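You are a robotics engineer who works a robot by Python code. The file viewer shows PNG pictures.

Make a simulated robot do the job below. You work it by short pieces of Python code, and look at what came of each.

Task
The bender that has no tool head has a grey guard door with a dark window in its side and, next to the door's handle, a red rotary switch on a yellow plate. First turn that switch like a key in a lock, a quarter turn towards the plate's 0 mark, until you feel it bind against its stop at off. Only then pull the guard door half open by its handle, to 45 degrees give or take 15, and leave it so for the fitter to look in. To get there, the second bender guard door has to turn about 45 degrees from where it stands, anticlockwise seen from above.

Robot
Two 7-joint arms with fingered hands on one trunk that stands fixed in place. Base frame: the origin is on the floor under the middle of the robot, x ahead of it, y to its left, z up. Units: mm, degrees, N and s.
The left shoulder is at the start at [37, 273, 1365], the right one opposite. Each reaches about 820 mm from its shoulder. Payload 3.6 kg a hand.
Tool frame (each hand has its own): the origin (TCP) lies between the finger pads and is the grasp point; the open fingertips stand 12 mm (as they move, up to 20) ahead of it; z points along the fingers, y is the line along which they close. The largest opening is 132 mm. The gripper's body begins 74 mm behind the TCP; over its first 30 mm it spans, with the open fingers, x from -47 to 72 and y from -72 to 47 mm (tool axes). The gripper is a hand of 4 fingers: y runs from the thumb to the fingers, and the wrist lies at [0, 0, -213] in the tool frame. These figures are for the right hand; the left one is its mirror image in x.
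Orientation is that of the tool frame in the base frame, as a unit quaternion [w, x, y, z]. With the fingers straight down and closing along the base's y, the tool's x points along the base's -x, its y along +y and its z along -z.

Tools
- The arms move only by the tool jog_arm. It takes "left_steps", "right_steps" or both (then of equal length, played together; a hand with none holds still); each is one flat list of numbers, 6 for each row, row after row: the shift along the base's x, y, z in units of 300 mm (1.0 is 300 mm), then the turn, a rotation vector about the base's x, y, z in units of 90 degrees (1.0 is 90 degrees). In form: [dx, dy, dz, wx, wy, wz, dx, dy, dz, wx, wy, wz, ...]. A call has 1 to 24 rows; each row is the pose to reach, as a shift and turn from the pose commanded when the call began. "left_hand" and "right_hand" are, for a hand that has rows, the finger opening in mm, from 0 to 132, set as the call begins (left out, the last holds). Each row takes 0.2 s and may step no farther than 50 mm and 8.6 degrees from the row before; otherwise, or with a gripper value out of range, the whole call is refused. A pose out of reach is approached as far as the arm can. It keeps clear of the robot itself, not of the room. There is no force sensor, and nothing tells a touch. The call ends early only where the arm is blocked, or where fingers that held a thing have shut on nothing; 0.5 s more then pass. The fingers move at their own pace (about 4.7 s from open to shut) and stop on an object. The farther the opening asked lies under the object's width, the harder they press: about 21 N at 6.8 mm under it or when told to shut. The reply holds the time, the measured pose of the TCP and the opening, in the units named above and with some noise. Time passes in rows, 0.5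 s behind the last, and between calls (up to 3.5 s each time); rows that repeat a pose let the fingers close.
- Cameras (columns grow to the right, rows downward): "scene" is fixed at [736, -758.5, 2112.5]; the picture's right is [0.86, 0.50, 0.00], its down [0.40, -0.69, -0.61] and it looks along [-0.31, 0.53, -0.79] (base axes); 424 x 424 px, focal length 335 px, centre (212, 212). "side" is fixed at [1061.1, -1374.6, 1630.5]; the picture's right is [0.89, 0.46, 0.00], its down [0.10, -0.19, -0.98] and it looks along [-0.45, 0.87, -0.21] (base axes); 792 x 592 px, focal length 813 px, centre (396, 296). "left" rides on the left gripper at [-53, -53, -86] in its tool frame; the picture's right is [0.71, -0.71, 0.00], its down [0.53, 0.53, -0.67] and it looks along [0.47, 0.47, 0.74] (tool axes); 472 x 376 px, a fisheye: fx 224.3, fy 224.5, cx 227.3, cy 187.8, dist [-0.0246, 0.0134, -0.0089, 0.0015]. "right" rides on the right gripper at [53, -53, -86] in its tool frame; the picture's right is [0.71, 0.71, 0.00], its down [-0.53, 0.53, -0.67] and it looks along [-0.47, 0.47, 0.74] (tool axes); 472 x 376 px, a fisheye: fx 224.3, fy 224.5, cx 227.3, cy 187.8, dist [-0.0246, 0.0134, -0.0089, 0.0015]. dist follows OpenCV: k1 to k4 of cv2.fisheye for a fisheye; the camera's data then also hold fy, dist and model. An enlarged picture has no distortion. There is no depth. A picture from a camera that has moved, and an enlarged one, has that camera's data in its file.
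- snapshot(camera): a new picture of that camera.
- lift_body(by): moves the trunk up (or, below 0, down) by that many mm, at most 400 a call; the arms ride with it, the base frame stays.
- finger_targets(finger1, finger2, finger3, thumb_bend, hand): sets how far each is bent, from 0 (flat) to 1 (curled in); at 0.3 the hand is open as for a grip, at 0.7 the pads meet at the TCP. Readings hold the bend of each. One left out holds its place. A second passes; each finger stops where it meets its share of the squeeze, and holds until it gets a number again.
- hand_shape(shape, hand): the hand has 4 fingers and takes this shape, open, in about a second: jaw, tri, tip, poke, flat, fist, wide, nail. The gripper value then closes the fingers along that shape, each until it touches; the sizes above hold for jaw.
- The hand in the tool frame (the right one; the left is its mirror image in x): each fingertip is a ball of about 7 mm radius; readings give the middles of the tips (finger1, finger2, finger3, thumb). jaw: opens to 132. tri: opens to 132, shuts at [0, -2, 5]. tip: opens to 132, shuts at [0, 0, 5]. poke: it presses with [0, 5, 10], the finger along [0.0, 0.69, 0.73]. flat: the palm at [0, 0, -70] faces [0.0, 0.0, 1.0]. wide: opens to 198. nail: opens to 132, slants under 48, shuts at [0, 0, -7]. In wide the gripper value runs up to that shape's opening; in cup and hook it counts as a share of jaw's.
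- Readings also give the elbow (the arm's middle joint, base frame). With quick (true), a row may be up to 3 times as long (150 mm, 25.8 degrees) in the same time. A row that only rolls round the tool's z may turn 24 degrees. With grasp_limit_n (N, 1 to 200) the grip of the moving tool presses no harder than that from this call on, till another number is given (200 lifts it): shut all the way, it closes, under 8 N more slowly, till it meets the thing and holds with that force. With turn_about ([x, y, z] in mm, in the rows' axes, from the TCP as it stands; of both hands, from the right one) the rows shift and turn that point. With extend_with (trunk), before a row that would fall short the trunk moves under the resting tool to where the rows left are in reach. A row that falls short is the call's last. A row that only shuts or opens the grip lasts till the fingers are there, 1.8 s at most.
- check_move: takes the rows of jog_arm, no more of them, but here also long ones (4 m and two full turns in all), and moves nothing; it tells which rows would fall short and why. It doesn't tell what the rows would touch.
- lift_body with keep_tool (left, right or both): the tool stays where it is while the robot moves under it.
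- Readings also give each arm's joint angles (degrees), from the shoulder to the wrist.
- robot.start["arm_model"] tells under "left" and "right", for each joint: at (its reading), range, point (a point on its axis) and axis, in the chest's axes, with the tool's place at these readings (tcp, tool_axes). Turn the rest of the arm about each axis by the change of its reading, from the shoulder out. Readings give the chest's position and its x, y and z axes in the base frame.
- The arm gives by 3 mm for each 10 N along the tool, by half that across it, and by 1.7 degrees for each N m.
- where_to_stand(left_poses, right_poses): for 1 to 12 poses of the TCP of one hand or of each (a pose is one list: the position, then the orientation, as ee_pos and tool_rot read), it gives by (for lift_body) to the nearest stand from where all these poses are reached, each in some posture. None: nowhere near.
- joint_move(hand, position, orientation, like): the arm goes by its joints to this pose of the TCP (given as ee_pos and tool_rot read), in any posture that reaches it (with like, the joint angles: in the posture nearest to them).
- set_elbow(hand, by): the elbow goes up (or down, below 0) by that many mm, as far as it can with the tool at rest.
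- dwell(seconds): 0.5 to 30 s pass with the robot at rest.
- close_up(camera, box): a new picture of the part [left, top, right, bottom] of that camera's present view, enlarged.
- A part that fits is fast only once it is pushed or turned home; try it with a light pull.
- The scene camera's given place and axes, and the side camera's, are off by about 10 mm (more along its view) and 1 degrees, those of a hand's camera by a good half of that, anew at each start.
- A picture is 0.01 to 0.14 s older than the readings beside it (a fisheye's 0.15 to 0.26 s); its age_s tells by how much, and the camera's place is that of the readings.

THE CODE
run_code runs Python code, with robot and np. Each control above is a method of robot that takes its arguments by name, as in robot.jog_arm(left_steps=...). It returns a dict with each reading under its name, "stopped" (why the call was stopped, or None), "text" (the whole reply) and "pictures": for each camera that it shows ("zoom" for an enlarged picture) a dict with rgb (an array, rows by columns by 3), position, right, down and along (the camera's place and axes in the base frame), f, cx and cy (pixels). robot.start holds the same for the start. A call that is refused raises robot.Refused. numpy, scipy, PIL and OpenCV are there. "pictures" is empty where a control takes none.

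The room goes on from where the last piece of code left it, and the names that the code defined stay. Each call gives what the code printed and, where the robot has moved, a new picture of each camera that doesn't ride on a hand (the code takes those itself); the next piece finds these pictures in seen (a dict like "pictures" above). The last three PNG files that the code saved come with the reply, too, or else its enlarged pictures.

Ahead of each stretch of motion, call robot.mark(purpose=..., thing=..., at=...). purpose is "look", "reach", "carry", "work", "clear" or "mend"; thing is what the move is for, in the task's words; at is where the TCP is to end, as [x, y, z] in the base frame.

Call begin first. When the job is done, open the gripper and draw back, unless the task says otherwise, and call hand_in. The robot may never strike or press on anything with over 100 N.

Request:
begin()

```text
The code runs in /workdir/runs/start0.
t: 0.0
left_ee_pos: [290.3, 28.1, 1395.5]
left_tool_rot: [-0.001, 0.0, 1.0, 0.0]
left_gripper_width: 132.2
left_shape: jaw
left_bend: [0.3, 0.3, 0.3, 0.3]
left_fingertips: [[-72.4, -0.3, 5.3], [0.4, 73.5, 5.5], [72.7, 0.5, 4.9], [-0.7, -72.9, 4.9]]
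left_joint angles: [125.9, 40.7, -71.5, 100.7, -48.8, 94.6, 1.2]
left_elbow: [272.1, 316.5, 1570.5]
right_ee_pos: [213.2, -196.1, 1455.9]
right_tool_rot: [0.0, 0.0, 1.0, -0.001]
right_gripper_width: 131.7
right_shape: jaw
right_bend: [0.3, 0.3, 0.3, 0.3]
right_fingertips: [[72.3, 0.2, 4.6], [0.5, 72.0, 5.0], [-72.1, 0.2, 5.0], [-0.2, -72.9, 5.4]]
right_joint angles: [118.4, 67.9, -48.8, 117.2, 145.6, -111.5, 4.8]
right_elbow: [217.7, -455.9, 1543.1]
trunk travel left (down, up): [-610.0, 66.0]
chest position: [2.0, -0.0, 1332.8]
chest axes: [[1.0, 0.0, -0.0018], [0.0, 1.0, 0.0], [0.0018, 0.0, 1.0]]
at 0 s; pictures: scene, side
```

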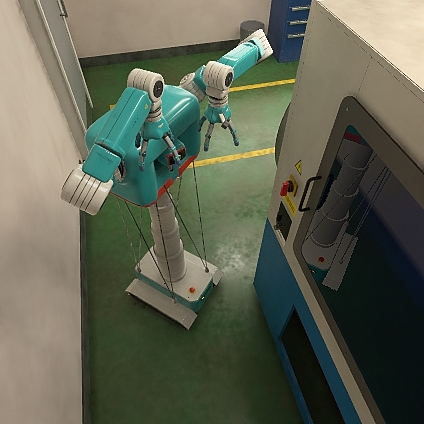

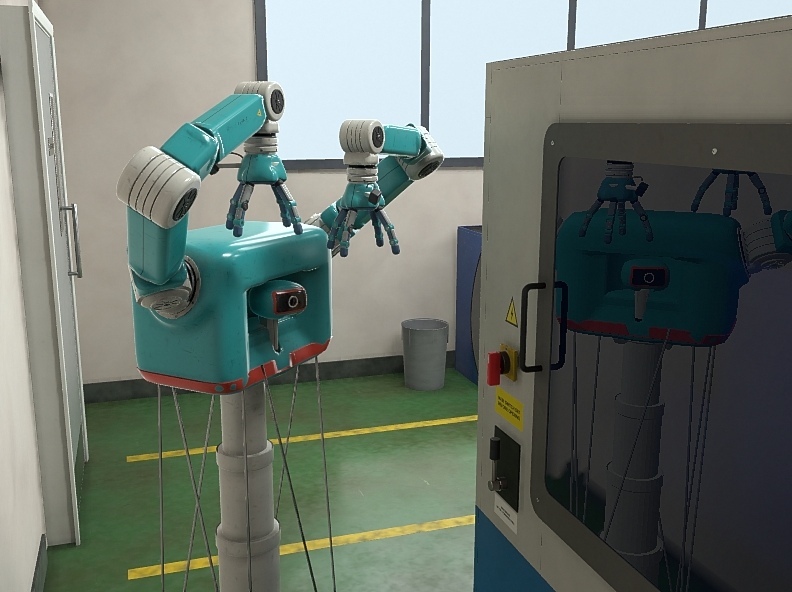

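```python
import json
from PIL import Image
s=robot.start
print(s.keys())
for k,v in s.items():
    if k not in('pictures','text'): print(k,v)
for c,p in s['pictures'].items():
    print(c,{k:v for k,v in p.items() if k!='rgb'},p['rgb'].shape)
z1=robot.close_up(camera='side',box=[460,260,600,400])
z2=robot.close_up(camera='scene',box=[260,150,340,230])
Image.fromarray(z1['pictures']['zoom']['rgb']).save('a.png')
Image.fromarray(z2['pictures']['zoom']['rgb']).save('b.png')
for z in (z1,z2):
    print({k:v for k,v in z['pictures']['zoom'].items() if k!='rgb'},z['pictures']['zoom']['rgb'].shape)
```

```text
dict_keys(['stopped', 'text', 't', 'left_ee_pos', 'left_tool_rot', 'left_gripper_width', 'left_shape', 'left_bend', 'left_fingertips', 'left_joint angles', 'left_elbow', 'right_ee_pos', 'right_tool_rot', 'right_gripper_width', 'right_shape', 'right_bend', 'right_fingertips', 'right_joint angles', 'right_elbow', 'trunk travel left (down, up)', 'chest position', 'chest axes', 'pictures', 'arm_model'])
stopped None
t 0.0
left_ee_pos [290.3, 28.1, 1395.5]
left_tool_rot [-0.001, 0.0, 1.0, 0.0]
left_gripper_width 132.2
left_shape jaw
left_bend [0.3, 0.3, 0.3, 0.3]
left_fingertips [[-72.4, -0.3, 5.3], [0.4, 73.5, 5.5], [72.7, 0.5, 4.9], [-0.7, -72.9, 4.9]]
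left_joint angles [125.9, 40.7, -71.5, 100.7, -48.8, 94.6, 1.2]
left_elbow [272.1, 316.5, 1570.5]
right_ee_pos [213.2, -196.1, 1455.9]
right_tool_rot [0.0, 0.0, 1.0, -0.001]
right_gripper_width 131.7
right_shape jaw
right_bend [0.3, 0.3, 0.3, 0.3]
right_fingertips [[72.3, 0.2, 4.6], [0.5, 72.0, 5.0], [-72.1, 0.2, 5.0], [-0.2, -72.9, 5.4]]
right_joint angles [118.4, 67.9, -48.8, 117.2, 145.6, -111.5, 4.8]
right_elbow [217.7, -455.9, 1543.1]
trunk travel left (down, up) [-610.0, 66.0]
chest position [2.0, -0.0, 1332.8]
chest axes [[1.0, 0.0, -0.0018], [0.0, 1.0, 0.0], [0.0018, 0.0, 1.0]]
arm_model {'left': {'at': [125.89, 40.66, -71.46, 100.7, -48.76, 94.57, 1.21], 'range': [[-66.0, 170.0], [-23.0, 147.0], [-147.0, 147.0], [2.0, 144.0], [-164.0, 164.0], [-115.0, 115.0], [-172.0, 172.0]], 'point': [[19.1, 214.6, 1.5], [35.3, 273.2, 32.0], [104.9, 294.0, 91.1], [270.5, 314.0, 235.0], [290.6, 223.3, 261.5], [286.6, 28.1, 277.2], [286.6, 28.1, 222.2]], 'axis': [[0.0002, -0.9553, -0.2955], [-0.5868, -0.2394, 0.7735], [-0.7426, -0.2216, -0.632], [0.659, -0.0735, -0.7486], [0.0205, 0.9966, -0.0799], [0.9998, -0.0204, 0.0016], [-0.0016, 0.0002, 1.0]], 'slides': [False, False, False, False, False, False, False], 'tcp': [286.9, 28.0, 64.3], 'tool_axes': [[-1.0, -0.0007, -0.0016], [-0.0007, 1.0, -0.0002], [0.0016, -0.0002, -1.0]]}, 'right': {'at': [118.39, 67.85, -48.82, 117.2, 145.62, -111.46, 4.77], 'range': [[-66.0, 170.0], [-23.0, 147.0], [-147.0, 147.0], [2.0, 144.0], [-164.0, 164.0], [-115.0, 115.0], [-172.0, 172.0]], 'point': [[19.1, -214.5, 1.5], [36.7, -273.8, 29.9], [88.9, -334.6, 78.2], [216.4, -455.9, 210.9], [226.3, -377.8, 267.0], [211.0, -196.2, 338.6], [211.1, -196.2, 283.6]], 'axis': [[-0.0002, -0.9553, 0.2955], [0.476, -0.26, -0.8401], [0.5573, -0.6498, 0.5169], [-0.8062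, -0.2745, 0.5241], [-0.0781, 0.9275, 0.3657], [0.9965, 0.0832, 0.0018], [0.0018, 0.0001, -1.0]], 'slides': [False, False, False, False, False, False, False], 'tcp': [211.4, -196.2, 125.7], 'tool_axes': [[-1.0, -0.0001, -0.0018], [-0.0001, 1.0, 0.0001], [0.0018, 0.0001, -1.0]]}}
scene {'position': array([ 736. , -758.5, 2112.5]), 'right': array([0.8634, 0.5045, 0.    ]), 'down': array([ 0.4004, -0.6853, -0.6083]), 'along': array([-0.3069,  0.5252, -0.7937]), 'f': 334.7, 'cx': 212.0, 'cy': 212.0, 'age_s': 0.048} (424, 424, 3)
right {'position': array([ 162.1, -248.9, 1542.5]), 'right': array([-7.081e-01,  7.061e-01,  6.000e-04]), 'down': array([0.5261, 0.5271, 0.6674]), 'along': array([ 0.4709,  0.4729, -0.7447]), 'f': 224.3, 'cx': 227.3, 'cy': 187.8, 'fy': 224.5, 'dist': array([-0.0246,  0.0134, -0.0089,  0.0015]), 'model': 'fisheye', 'age_s': 0.219} (376, 472, 3)
left {'position': array([ 342.3,  -25.4, 1481.2]), 'right': array([-7.065e-01, -7.078e-01, -2.000e-04]), 'down': array([-0.5259,  0.5249,  0.6693]), 'along': array([-0.4736,  0.4729, -0.743 ]), 'f': 224.3, 'cx': 227.3, 'cy': 187.8, 'fy': 224.5, 'dist': array([-0.0246,  0.0134, -0.0089,  0.0015]), 'model': 'fisheye', 'age_s': 0.191} (376, 472, 3)
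side {'position': array([ 1061.1, -1374.6,  1630.5]), 'right': array([0.8885, 0.4589, 0.    ]), 'down': array([ 0.0976, -0.1889, -0.9771]), 'along': array([-0.4484,  0.8682, -0.2126]), 'f': 813.3, 'cx': 396.0, 'cy': 296.0, 'age_s': 0.058} (592, 792, 3)
{'position': array([ 1061.1, -1374.6,  1630.5]), 'right': array([0.8885, 0.4589, 0.    ]), 'down': array([ 0.0976, -0.1889, -0.9771]), 'along': array([-0.4484,  0.8682, -0.2126]), 'f': 3438.9, 'cx': -170.6, 'cy': 152.2, 'age_s': 0.058} (592, 792, 3)
{'position': array([ 736. , -758.5, 2112.5]), 'right': array([0.8634, 0.5045, 0.    ]), 'down': array([ 0.4004, -0.6853, -0.6083]), 'along': array([-0.3069,  0.5252, -0.7937]), 'f': 1774.2, 'cx': -254.4, 'cy': 328.6, 'age_s': 0.048} (424, 424, 3)
at 0 s; pictures: a.png, b.png
```

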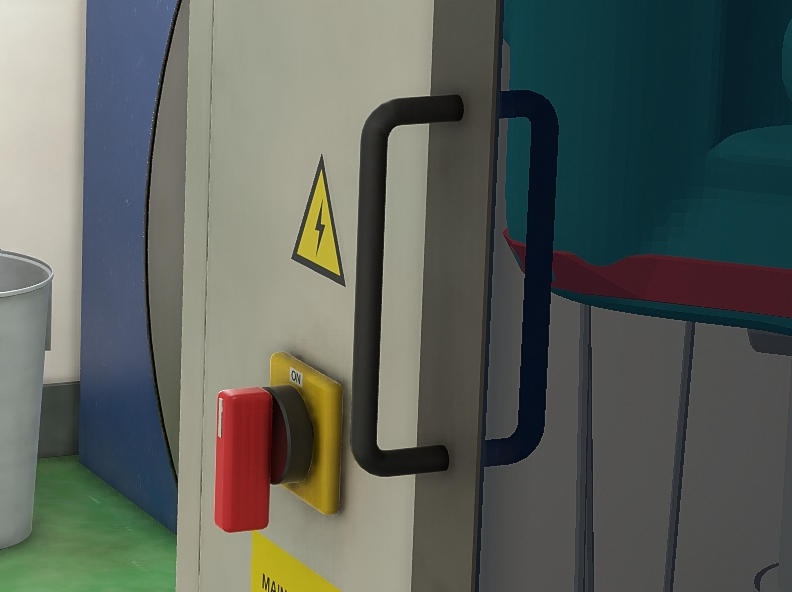

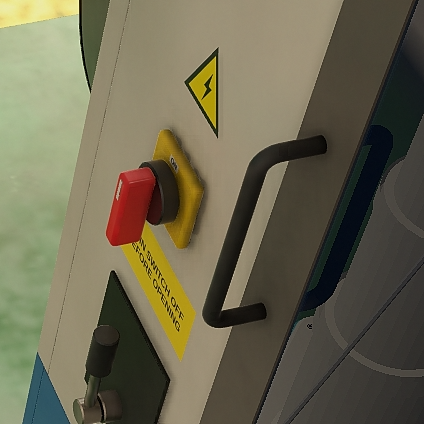

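```python
def ray(p,u,v):
    if p.get('model')=='fisheye':
        import cv2
        K=np.array([[p['f'],0,p['cx']],[0,p['fy'],p['cy']],[0,0,1]])
        xd=(u-p['cx'])/p['f']; yd=(v-p['cy'])/p['fy']; td=np.hypot(xd,yd); k=p['dist']; t=td
        for _ in range(20):
            t=td/(1+k[0]*t**2+k[1]*t**4+k[2]*t**6+k[3]*t**8)
        d=np.sin(t)*(xd*np.array(p['right'])+yd*np.array(p['down']))/max(td,1e-9)+np.cos(t)*np.array(p['along'])
    else:
        d=(u-p['cx'])/p['f']*np.array(p['right'])+(v-p['cy'])/p['f']*np.array(p['down'])+np.array(p['along'])
    return np.array(p['position'],float),d/np.linalg.norm(d)
def tri(*rs):
    A=np.zeros((3,3));b=np.zeros(3)
    for o,d in rs:
        M=np.eye(3)-np.outer(d,d);A+=M;b+=M@o
    x=np.linalg.solve(A,b)
    return x,[round(float(np.linalg.norm(np.cross(x-o,d))),1) for o,d in rs]
def proj(p,X):
    d=np.array(X,float)-p['position']; x,y,z=d@p['right'],d@p['down'],d@p['along']
    if p.get('model')=='fisheye':
        r=np.hypot(x,y);t=np.arctan2(r,z);k=p['dist'];td=t*(1+k[0]*t**2+k[1]*t**4+k[2]*t**6+k[3]*t**8)
        return np.array([p['cx']+p['f']*td*x/r,p['cy']+p['fy']*td*y/r])
    return np.array([p['cx']+p['f']*x/z,p['cy']+p['f']*y/z])
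Z1=z1['pictures']['zoom'];Z2=z2['pictures']['zoom']
pts={'h top foot':((461,107),(323,144)),'h bot foot':((446,458),(263,311)),'h top corner':((378,117),(263,157)),'h bot corner':((366,459),(212,317)),
'tri top':((321,154),(218,48)),'tri L':((291,258),(184,81)),'tri R':((345,287),(218,138)),'ON':((296,377),(174,163)),'white top':((220,399),(121,180)),'white bot':((219,437),(117,199)),
'plate TR':((340,382),(204,186)),'plate BR':((335,516),(186,249)),'plate TL':((273,351),(162,128)),'knob front bottom':((219,528),(110,241))}
for k,(a,b) in pts.items():
    print(k,*[np.round(q,1) for q in tri(ray(Z1,*a),ray(Z2,*b))])
Image.fromarray(np.hstack([s['pictures']['left']['rgb'],s['pictures']['right']['rgb']])).resize((1888,752)).save('a.png')
Image.fromarray(s['pictures']['scene']['rgb']).resize((1272,1272),Image.LANCZOS).save('b.png')
z3=robot.close_up(camera='side',box=[470,330,570,405]);Z3=z3['pictures']['zoom']
Image.fromarray(Z3['rgb']).save('c.png')
```

```text
h top foot [ 651.8   37.8 1339.7] [14.3 14.3]
h bot foot [ 653.1   34.2 1183.7] [14.9 14.9]
h top corner [ 624.    12.2 1337.2] [14.8 14.8]
h bot corner [ 625.4   10.2 1185.8] [15.6 15.6]
tri top [ 556.9  137.6 1290. ] [15.7 15.7]
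tri L [ 536.8  157.3 1232.9] [15.9 15.9]
tri R [ 577.3  118.2 1232.5] [15.7 15.7]
ON [ 550.8  129.9 1182.4] [15.9 15.9]
white top [ 522.9  103.3 1174.4] [16. 16.]
white bot [ 523.7  101.5 1156.3] [16.1 16.1]
plate TR [ 577.9  114.9 1187.5] [16.1 16.1]
plate BR [ 578.9  111.9 1123. ] [16.4 16.4]
plate TL [ 531.   152.9 1186.9] [16.2 16.2]
knob front bottom [ 525.8  100.7 1111.9] [16.7 16.7]
at 0 s; pictures: a.png, b.png, c.png
```

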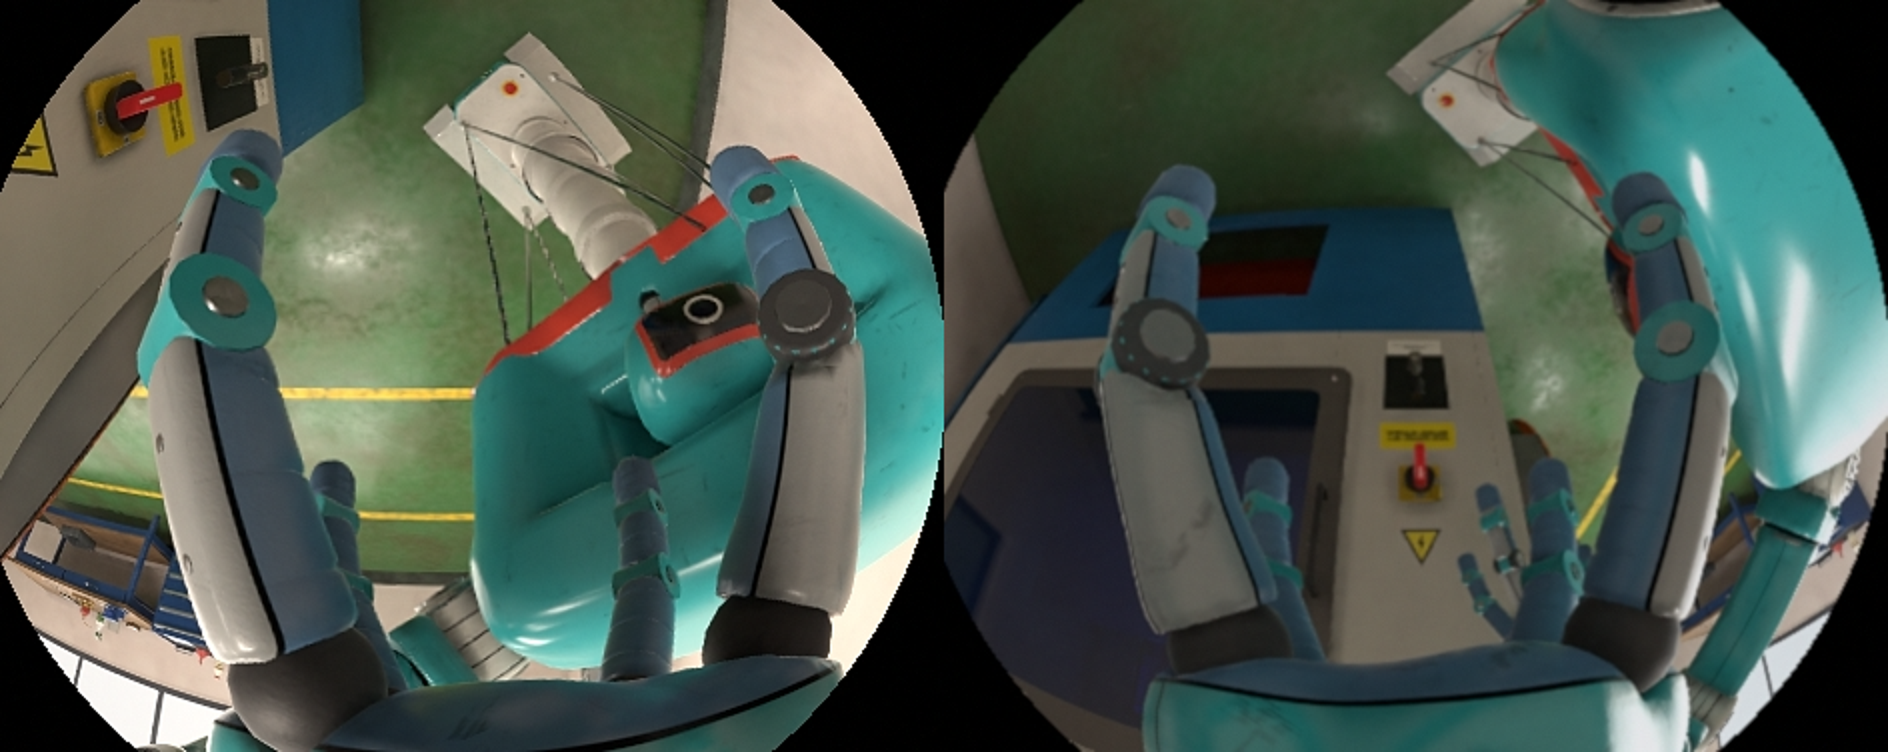

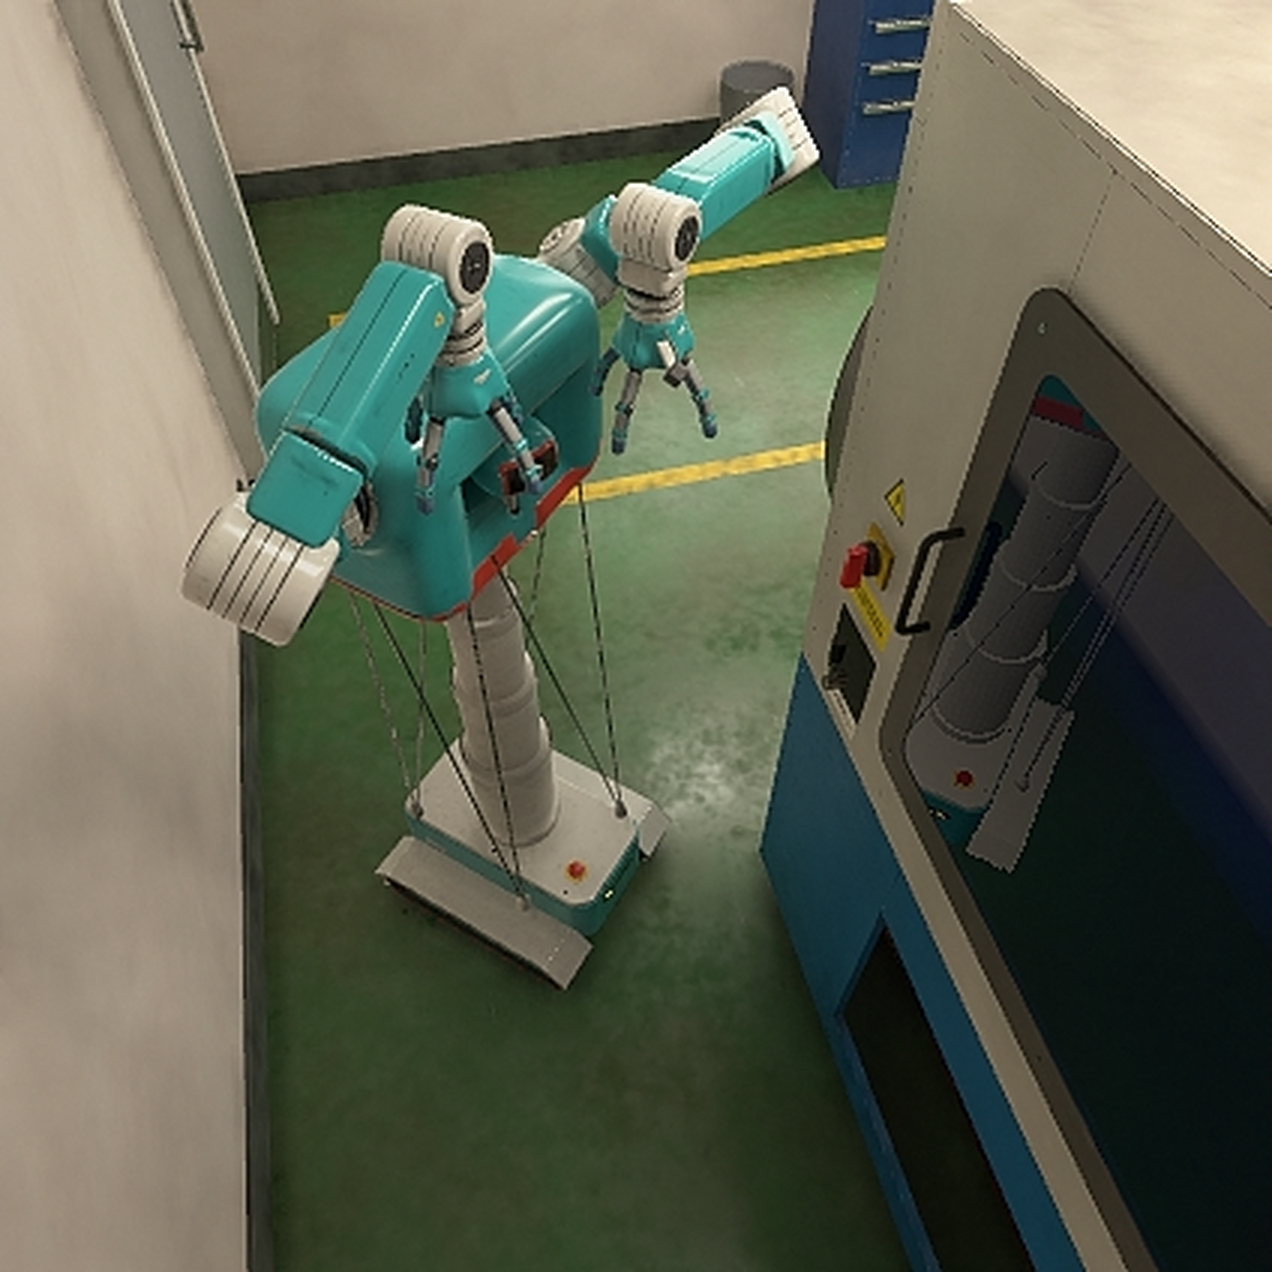

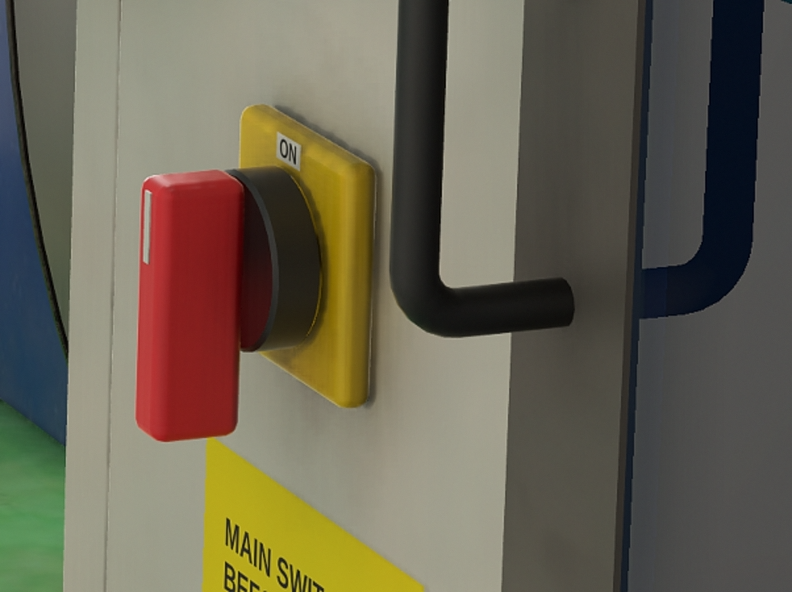

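```python
L1=robot.close_up(camera='left',box=[10,10,110,90])['pictures']['zoom']
R1=robot.close_up(camera='right',box=[170,195,300,305])['pictures']['zoom']
R2=robot.close_up(camera='right',box=[205,210,275,266])['pictures']['zoom']
for n,p in zip('abc',(L1,R1,R2)):
    Image.fromarray(p['rgb']).resize((p['rgb'].shape[1]*2,p['rgb'].shape[0]*2),Image.LANCZOS).save(n+'.png')
    print({k:v for k,v in p.items() if k!='rgb'},p['rgb'].shape)
```

```text
{'position': array([ 342.3,  -25.4, 1481.2]), 'right': array([-7.065e-01, -7.078e-01, -2.000e-04]), 'down': array([-0.5259,  0.5249,  0.6693]), 'along': array([-0.4736,  0.4729, -0.743 ]), 'f': 291.4, 'cx': 624.8, 'cy': 624.8, 'age_s': 0.191} (472, 472, 3)
{'position': array([ 162.1, -248.9, 1542.5]), 'right': array([-7.081e-01,  7.061e-01,  6.000e-04]), 'down': array([0.5261, 0.5271, 0.6674]), 'along': array([ 0.4709,  0.4729, -0.7447]), 'f': 707.7, 'cx': 205.8, 'cy': 10.3, 'age_s': 0.219} (472, 472, 3)
{'position': array([ 162.1, -248.9, 1542.5]), 'right': array([-7.081e-01,  7.061e-01,  6.000e-04]), 'down': array([0.5261, 0.5271, 0.6674]), 'along': array([ 0.4709,  0.4729, -0.7447]), 'f': 1428.1, 'cx': 148.8, 'cy': -99.9, 'age_s': 0.219} (472, 472, 3)
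at 0 s; pictures: a.png, b.png, c.png
```

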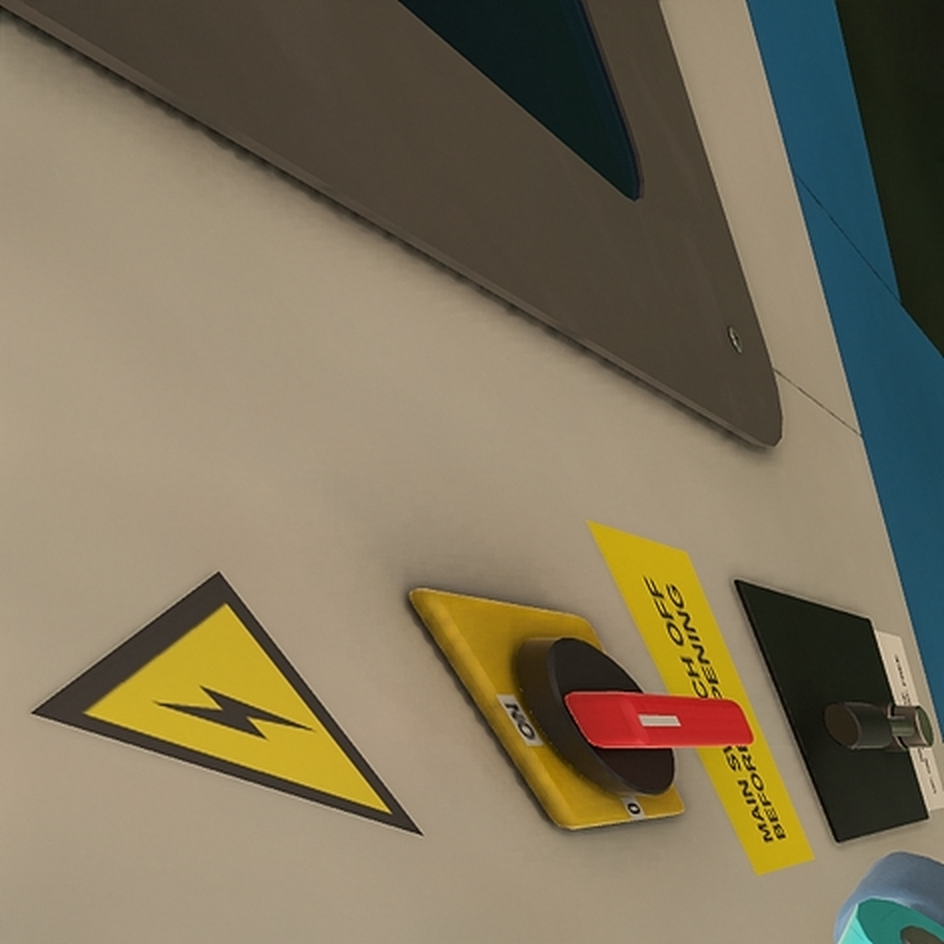

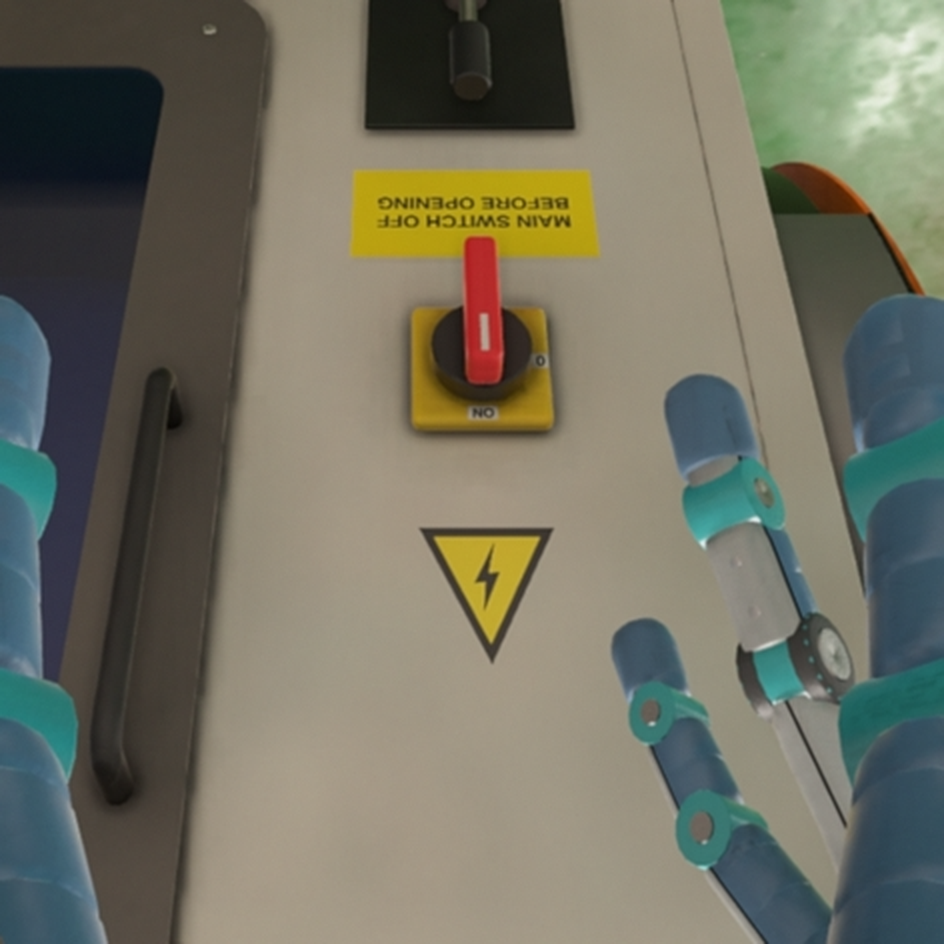

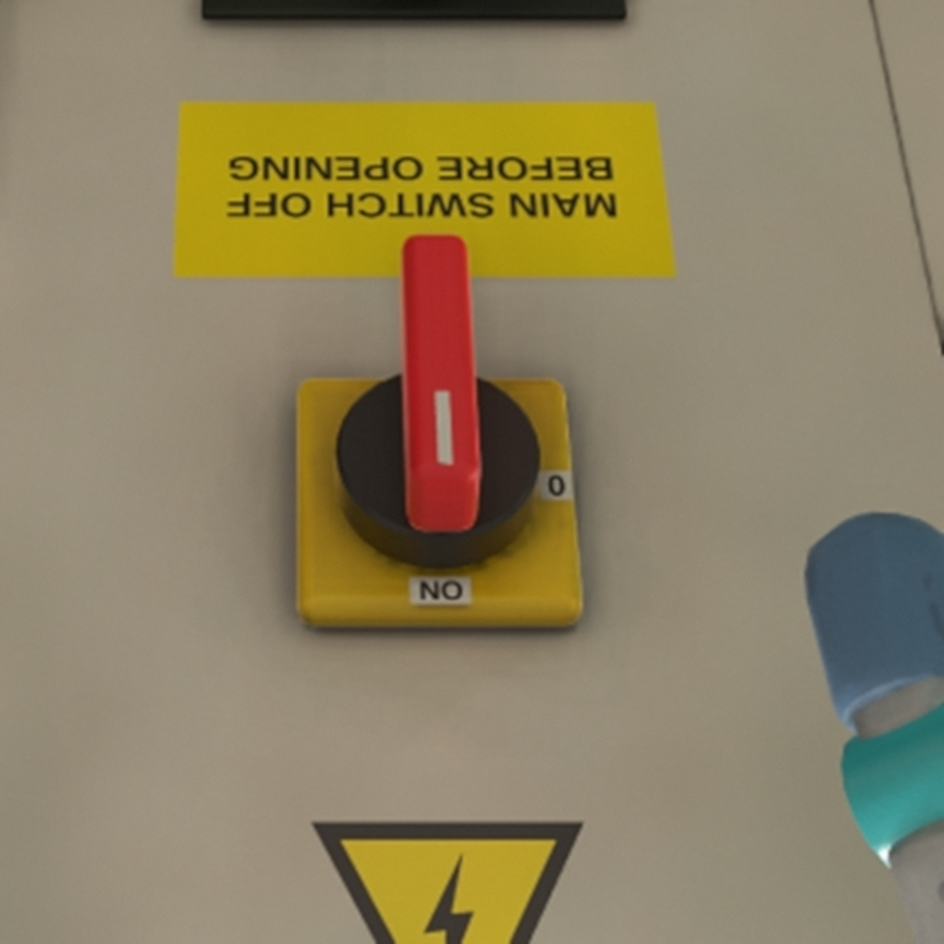

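```python
R3=robot.close_up(camera='right',box=[0,150,110,270])['pictures']['zoom']
Rf=robot.snapshot(camera='right')['pictures']['right']
S4=robot.close_up(camera='side',box=[440,370,640,540])['pictures']['zoom']
def sv(p,n,k=2):
    Image.fromarray(p['rgb']).resize((int(p['rgb'].shape[1]*k),int(p['rgb'].shape[0]*k)),Image.LANCZOS).save(n+'.png')
    print({k:v for k,v in p.items() if k!='rgb'},p['rgb'].shape)
def svg(p,n,k=2,g=0.6):
    q=dict(p);q['rgb']=(255*(p['rgb']/255.)**g).astype(np.uint8);sv(q,n,k)
svg(R3,'a');svg(Rf,'b',3);sv(S4,'c',1.5)
```

```text
{'position': array([ 162.1, -248.9, 1542.5]), 'right': array([-7.081e-01,  7.061e-01,  6.000e-04]), 'down': array([0.5261, 0.5271, 0.6674]), 'along': array([ 0.4709,  0.4729, -0.7447]), 'f': 369.7, 'cx': 687.3, 'cy': 164.4, 'age_s': 0.219} (472, 472, 3)
{'position': array([ 162.1, -248.9, 1542.5]), 'right': array([-7.081e-01,  7.061e-01,  6.000e-04]), 'down': array([0.5261, 0.5271, 0.6674]), 'along': array([ 0.4709,  0.4729, -0.7447]), 'f': 224.3, 'cx': 227.3, 'cy': 187.8, 'fy': 224.5, 'dist': array([-0.0246,  0.0134, -0.0089,  0.0015]), 'model': 'fisheye', 'age_s': 0.219} (376, 472, 3)
{'position': array([ 1061.1, -1374.6,  1630.5]), 'right': array([0.8885, 0.4589, 0.    ]), 'down': array([ 0.0976, -0.1889, -0.9771]), 'along': array([-0.4484,  0.8682, -0.2126]), 'f': 2832.0, 'cx': -105.5, 'cy': -257.7, 'age_s': 0.058} (592, 792, 3)
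at 0 s; pictures: a.png, b.png, c.png
```

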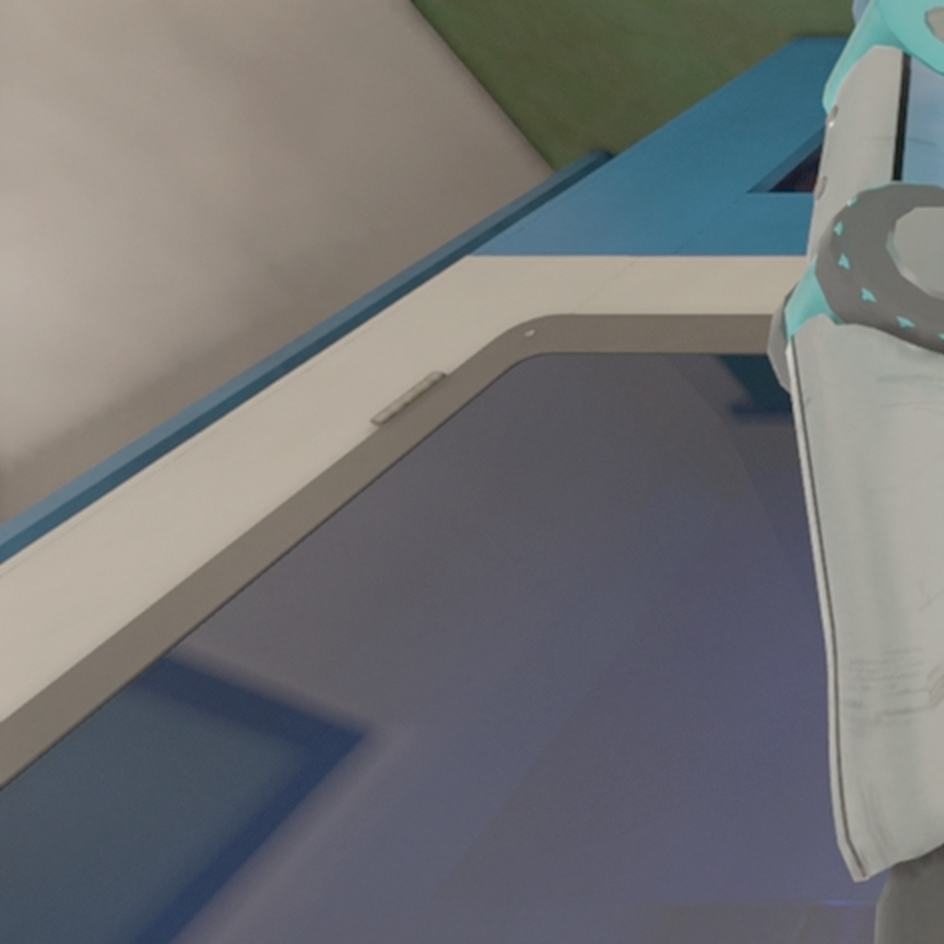

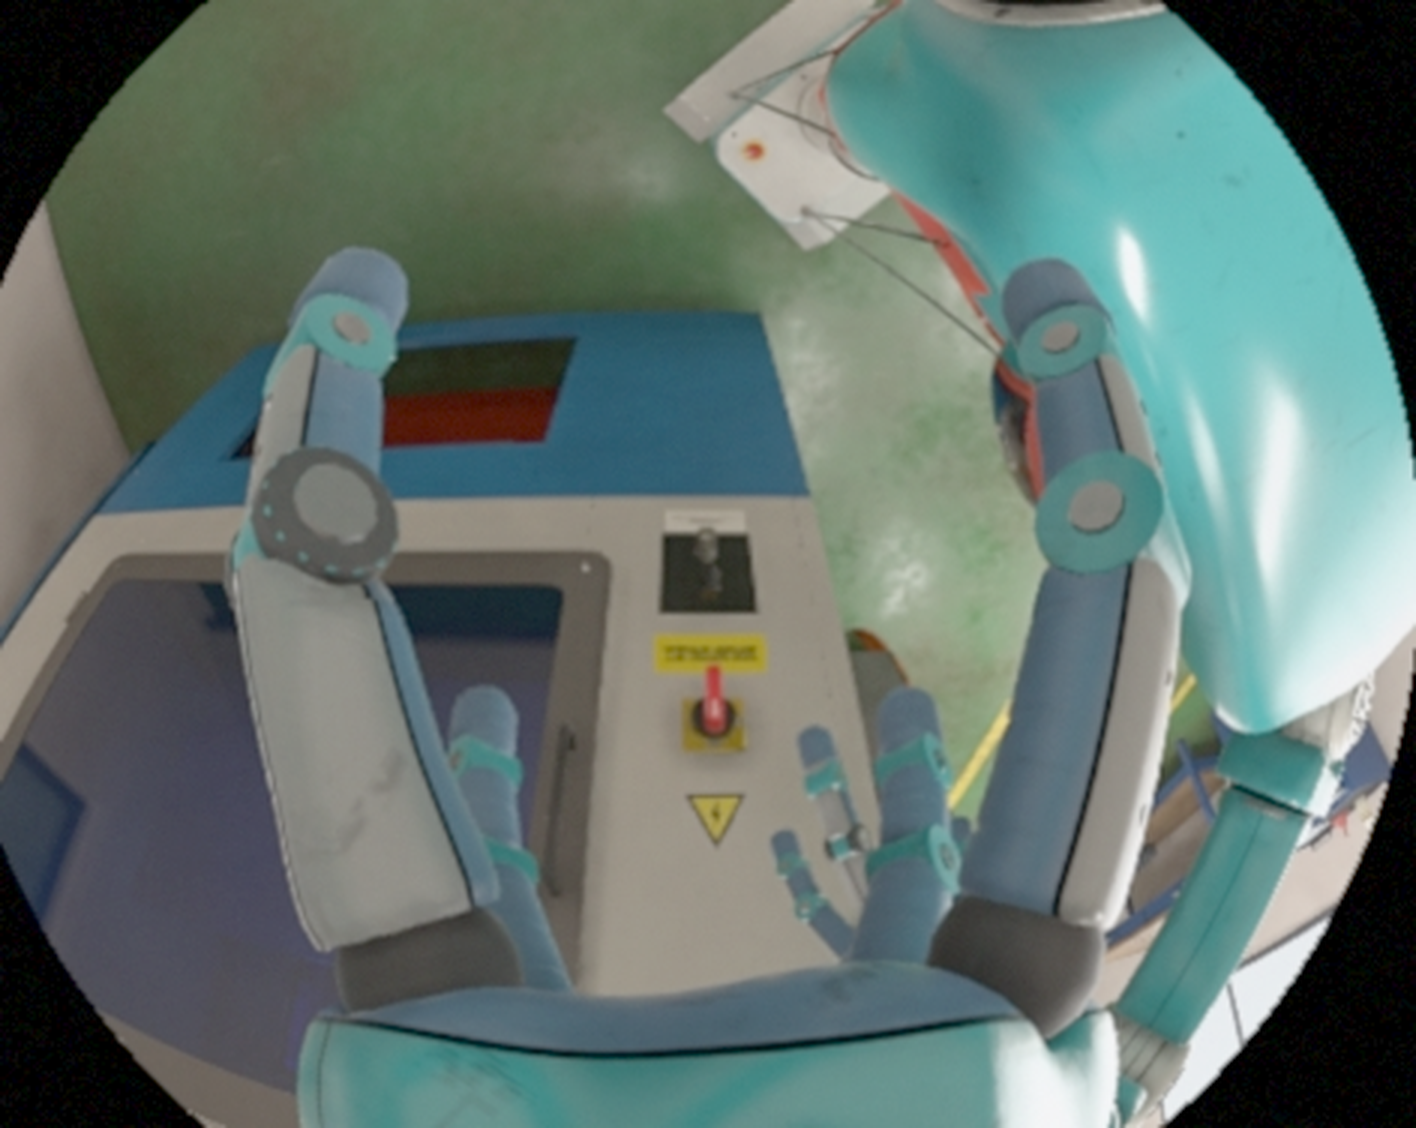

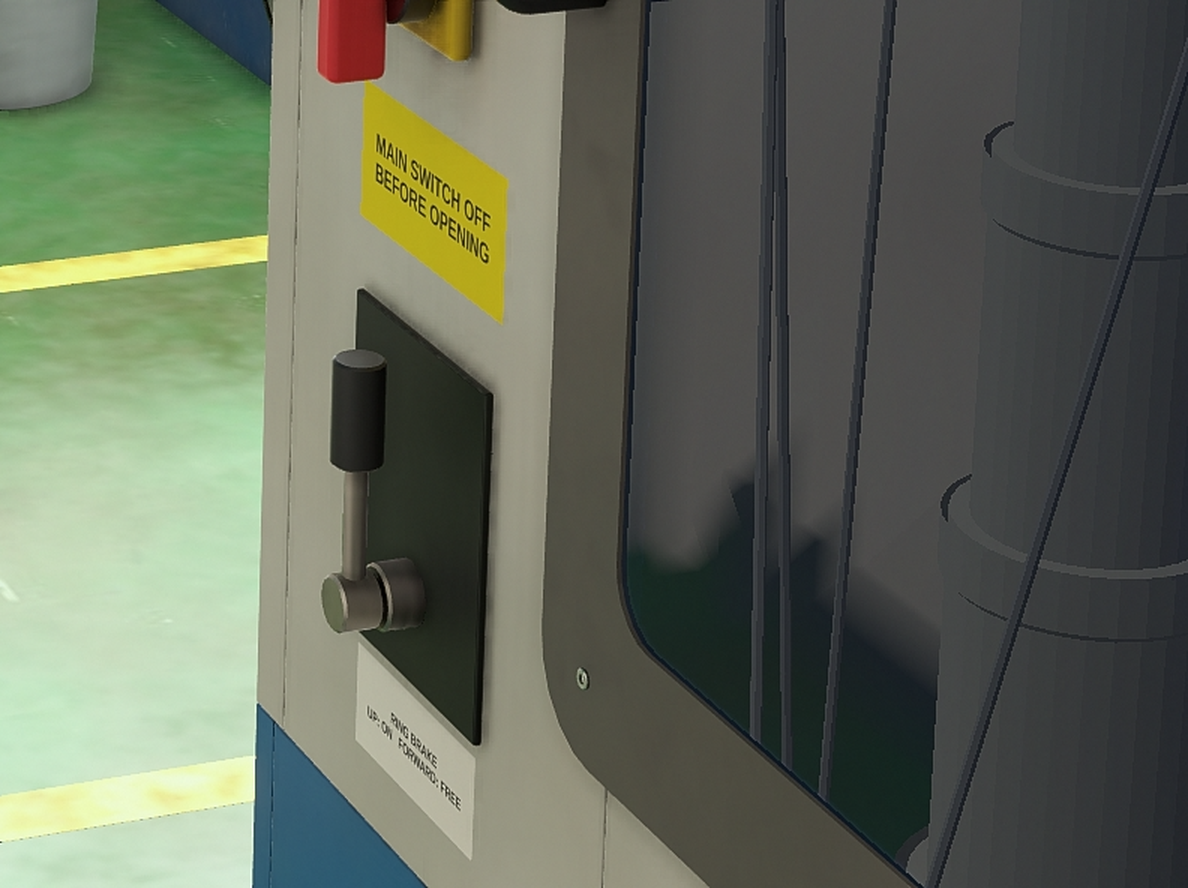

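```python
from PIL import ImageDraw
from scipy.spatial.transform import Rotation as Rot
def q2R(q): return Rot.from_quat([q[1],q[2],q[3],q[0]]).as_matrix()
def R2q(R):
    q=Rot.from_matrix(R).as_quat(); return [float(q[3]),float(q[0]),float(q[1]),float(q[2])]
def tips(r,h): return np.array(r[h+'_ee_pos'])+np.array(r[h+'_fingertips'])@q2R(r[h+'_tool_rot']).T
S5=robot.close_up(camera='side',box=[215,150,415,300])['pictures']['zoom']
C5=robot.close_up(camera='scene',box=[130,90,250,210])['pictures']['zoom']
def svm(p,n,P,k=2,g=1,r=4):
    im=Image.fromarray((255*(p['rgb']/255.)**g).astype(np.uint8)).resize((int(p['rgb'].shape[1]*k),int(p['rgb'].shape[0]*k)),Image.LANCZOS)
    d=ImageDraw.Draw(im)
    for i,X in enumerate(P):
        u,v=proj(p,X)*k; d.ellipse([u-r,v-r,u+r,v+r],outline=(255,0,255)); d.text((u+5,v+3),str(i),fill=(255,255,0))
    im.save(n+'.png')
T=np.vstack([tips(s,'left'),tips(s,'right')])
svm(S5,'a',T,1.5);svm(C5,'b',T,2.5)
C6=robot.close_up(camera='scene',box=[255,150,365,260])['pictures']['zoom'];svm(C6,'c',[],2.5,0.7)
for X in T: print(X.round(1),(proj(S5,X)*1.5).round(),(proj(C5,X)*2.5).round(),(proj(R1,X)*2).round())
```

```text
[ 362.7   27.8 1390.1] [1144.  566.] [924. 409.] [634. 646.]
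[ 289.9  101.6 1390. ] [1051.  523.] [848. 242.] [1066.  647.]
[ 217.6   28.6 1390.7] [765. 534.] [594. 283.] [1231.  409.]
[ 291.   -44.8 1390.6] [844. 579.] [658. 456.] [688. 408.]
[ 140.9 -195.9 1451.3] [170. 416.] [ 46. 424.] [1305. -731.]
[ 212.7 -124.1 1450.8] [498. 405.] [342. 376.] [901. 312.]
[ 285.3 -195.9 1450.9] [567. 445.] [400. 573.] [-55. 316.]
[ 213.4 -269.  1450.6] [215. 460.] [ 84. 632.] [-450. -745.]
at 0 s; pictures: a.png, b.png, c.png
```

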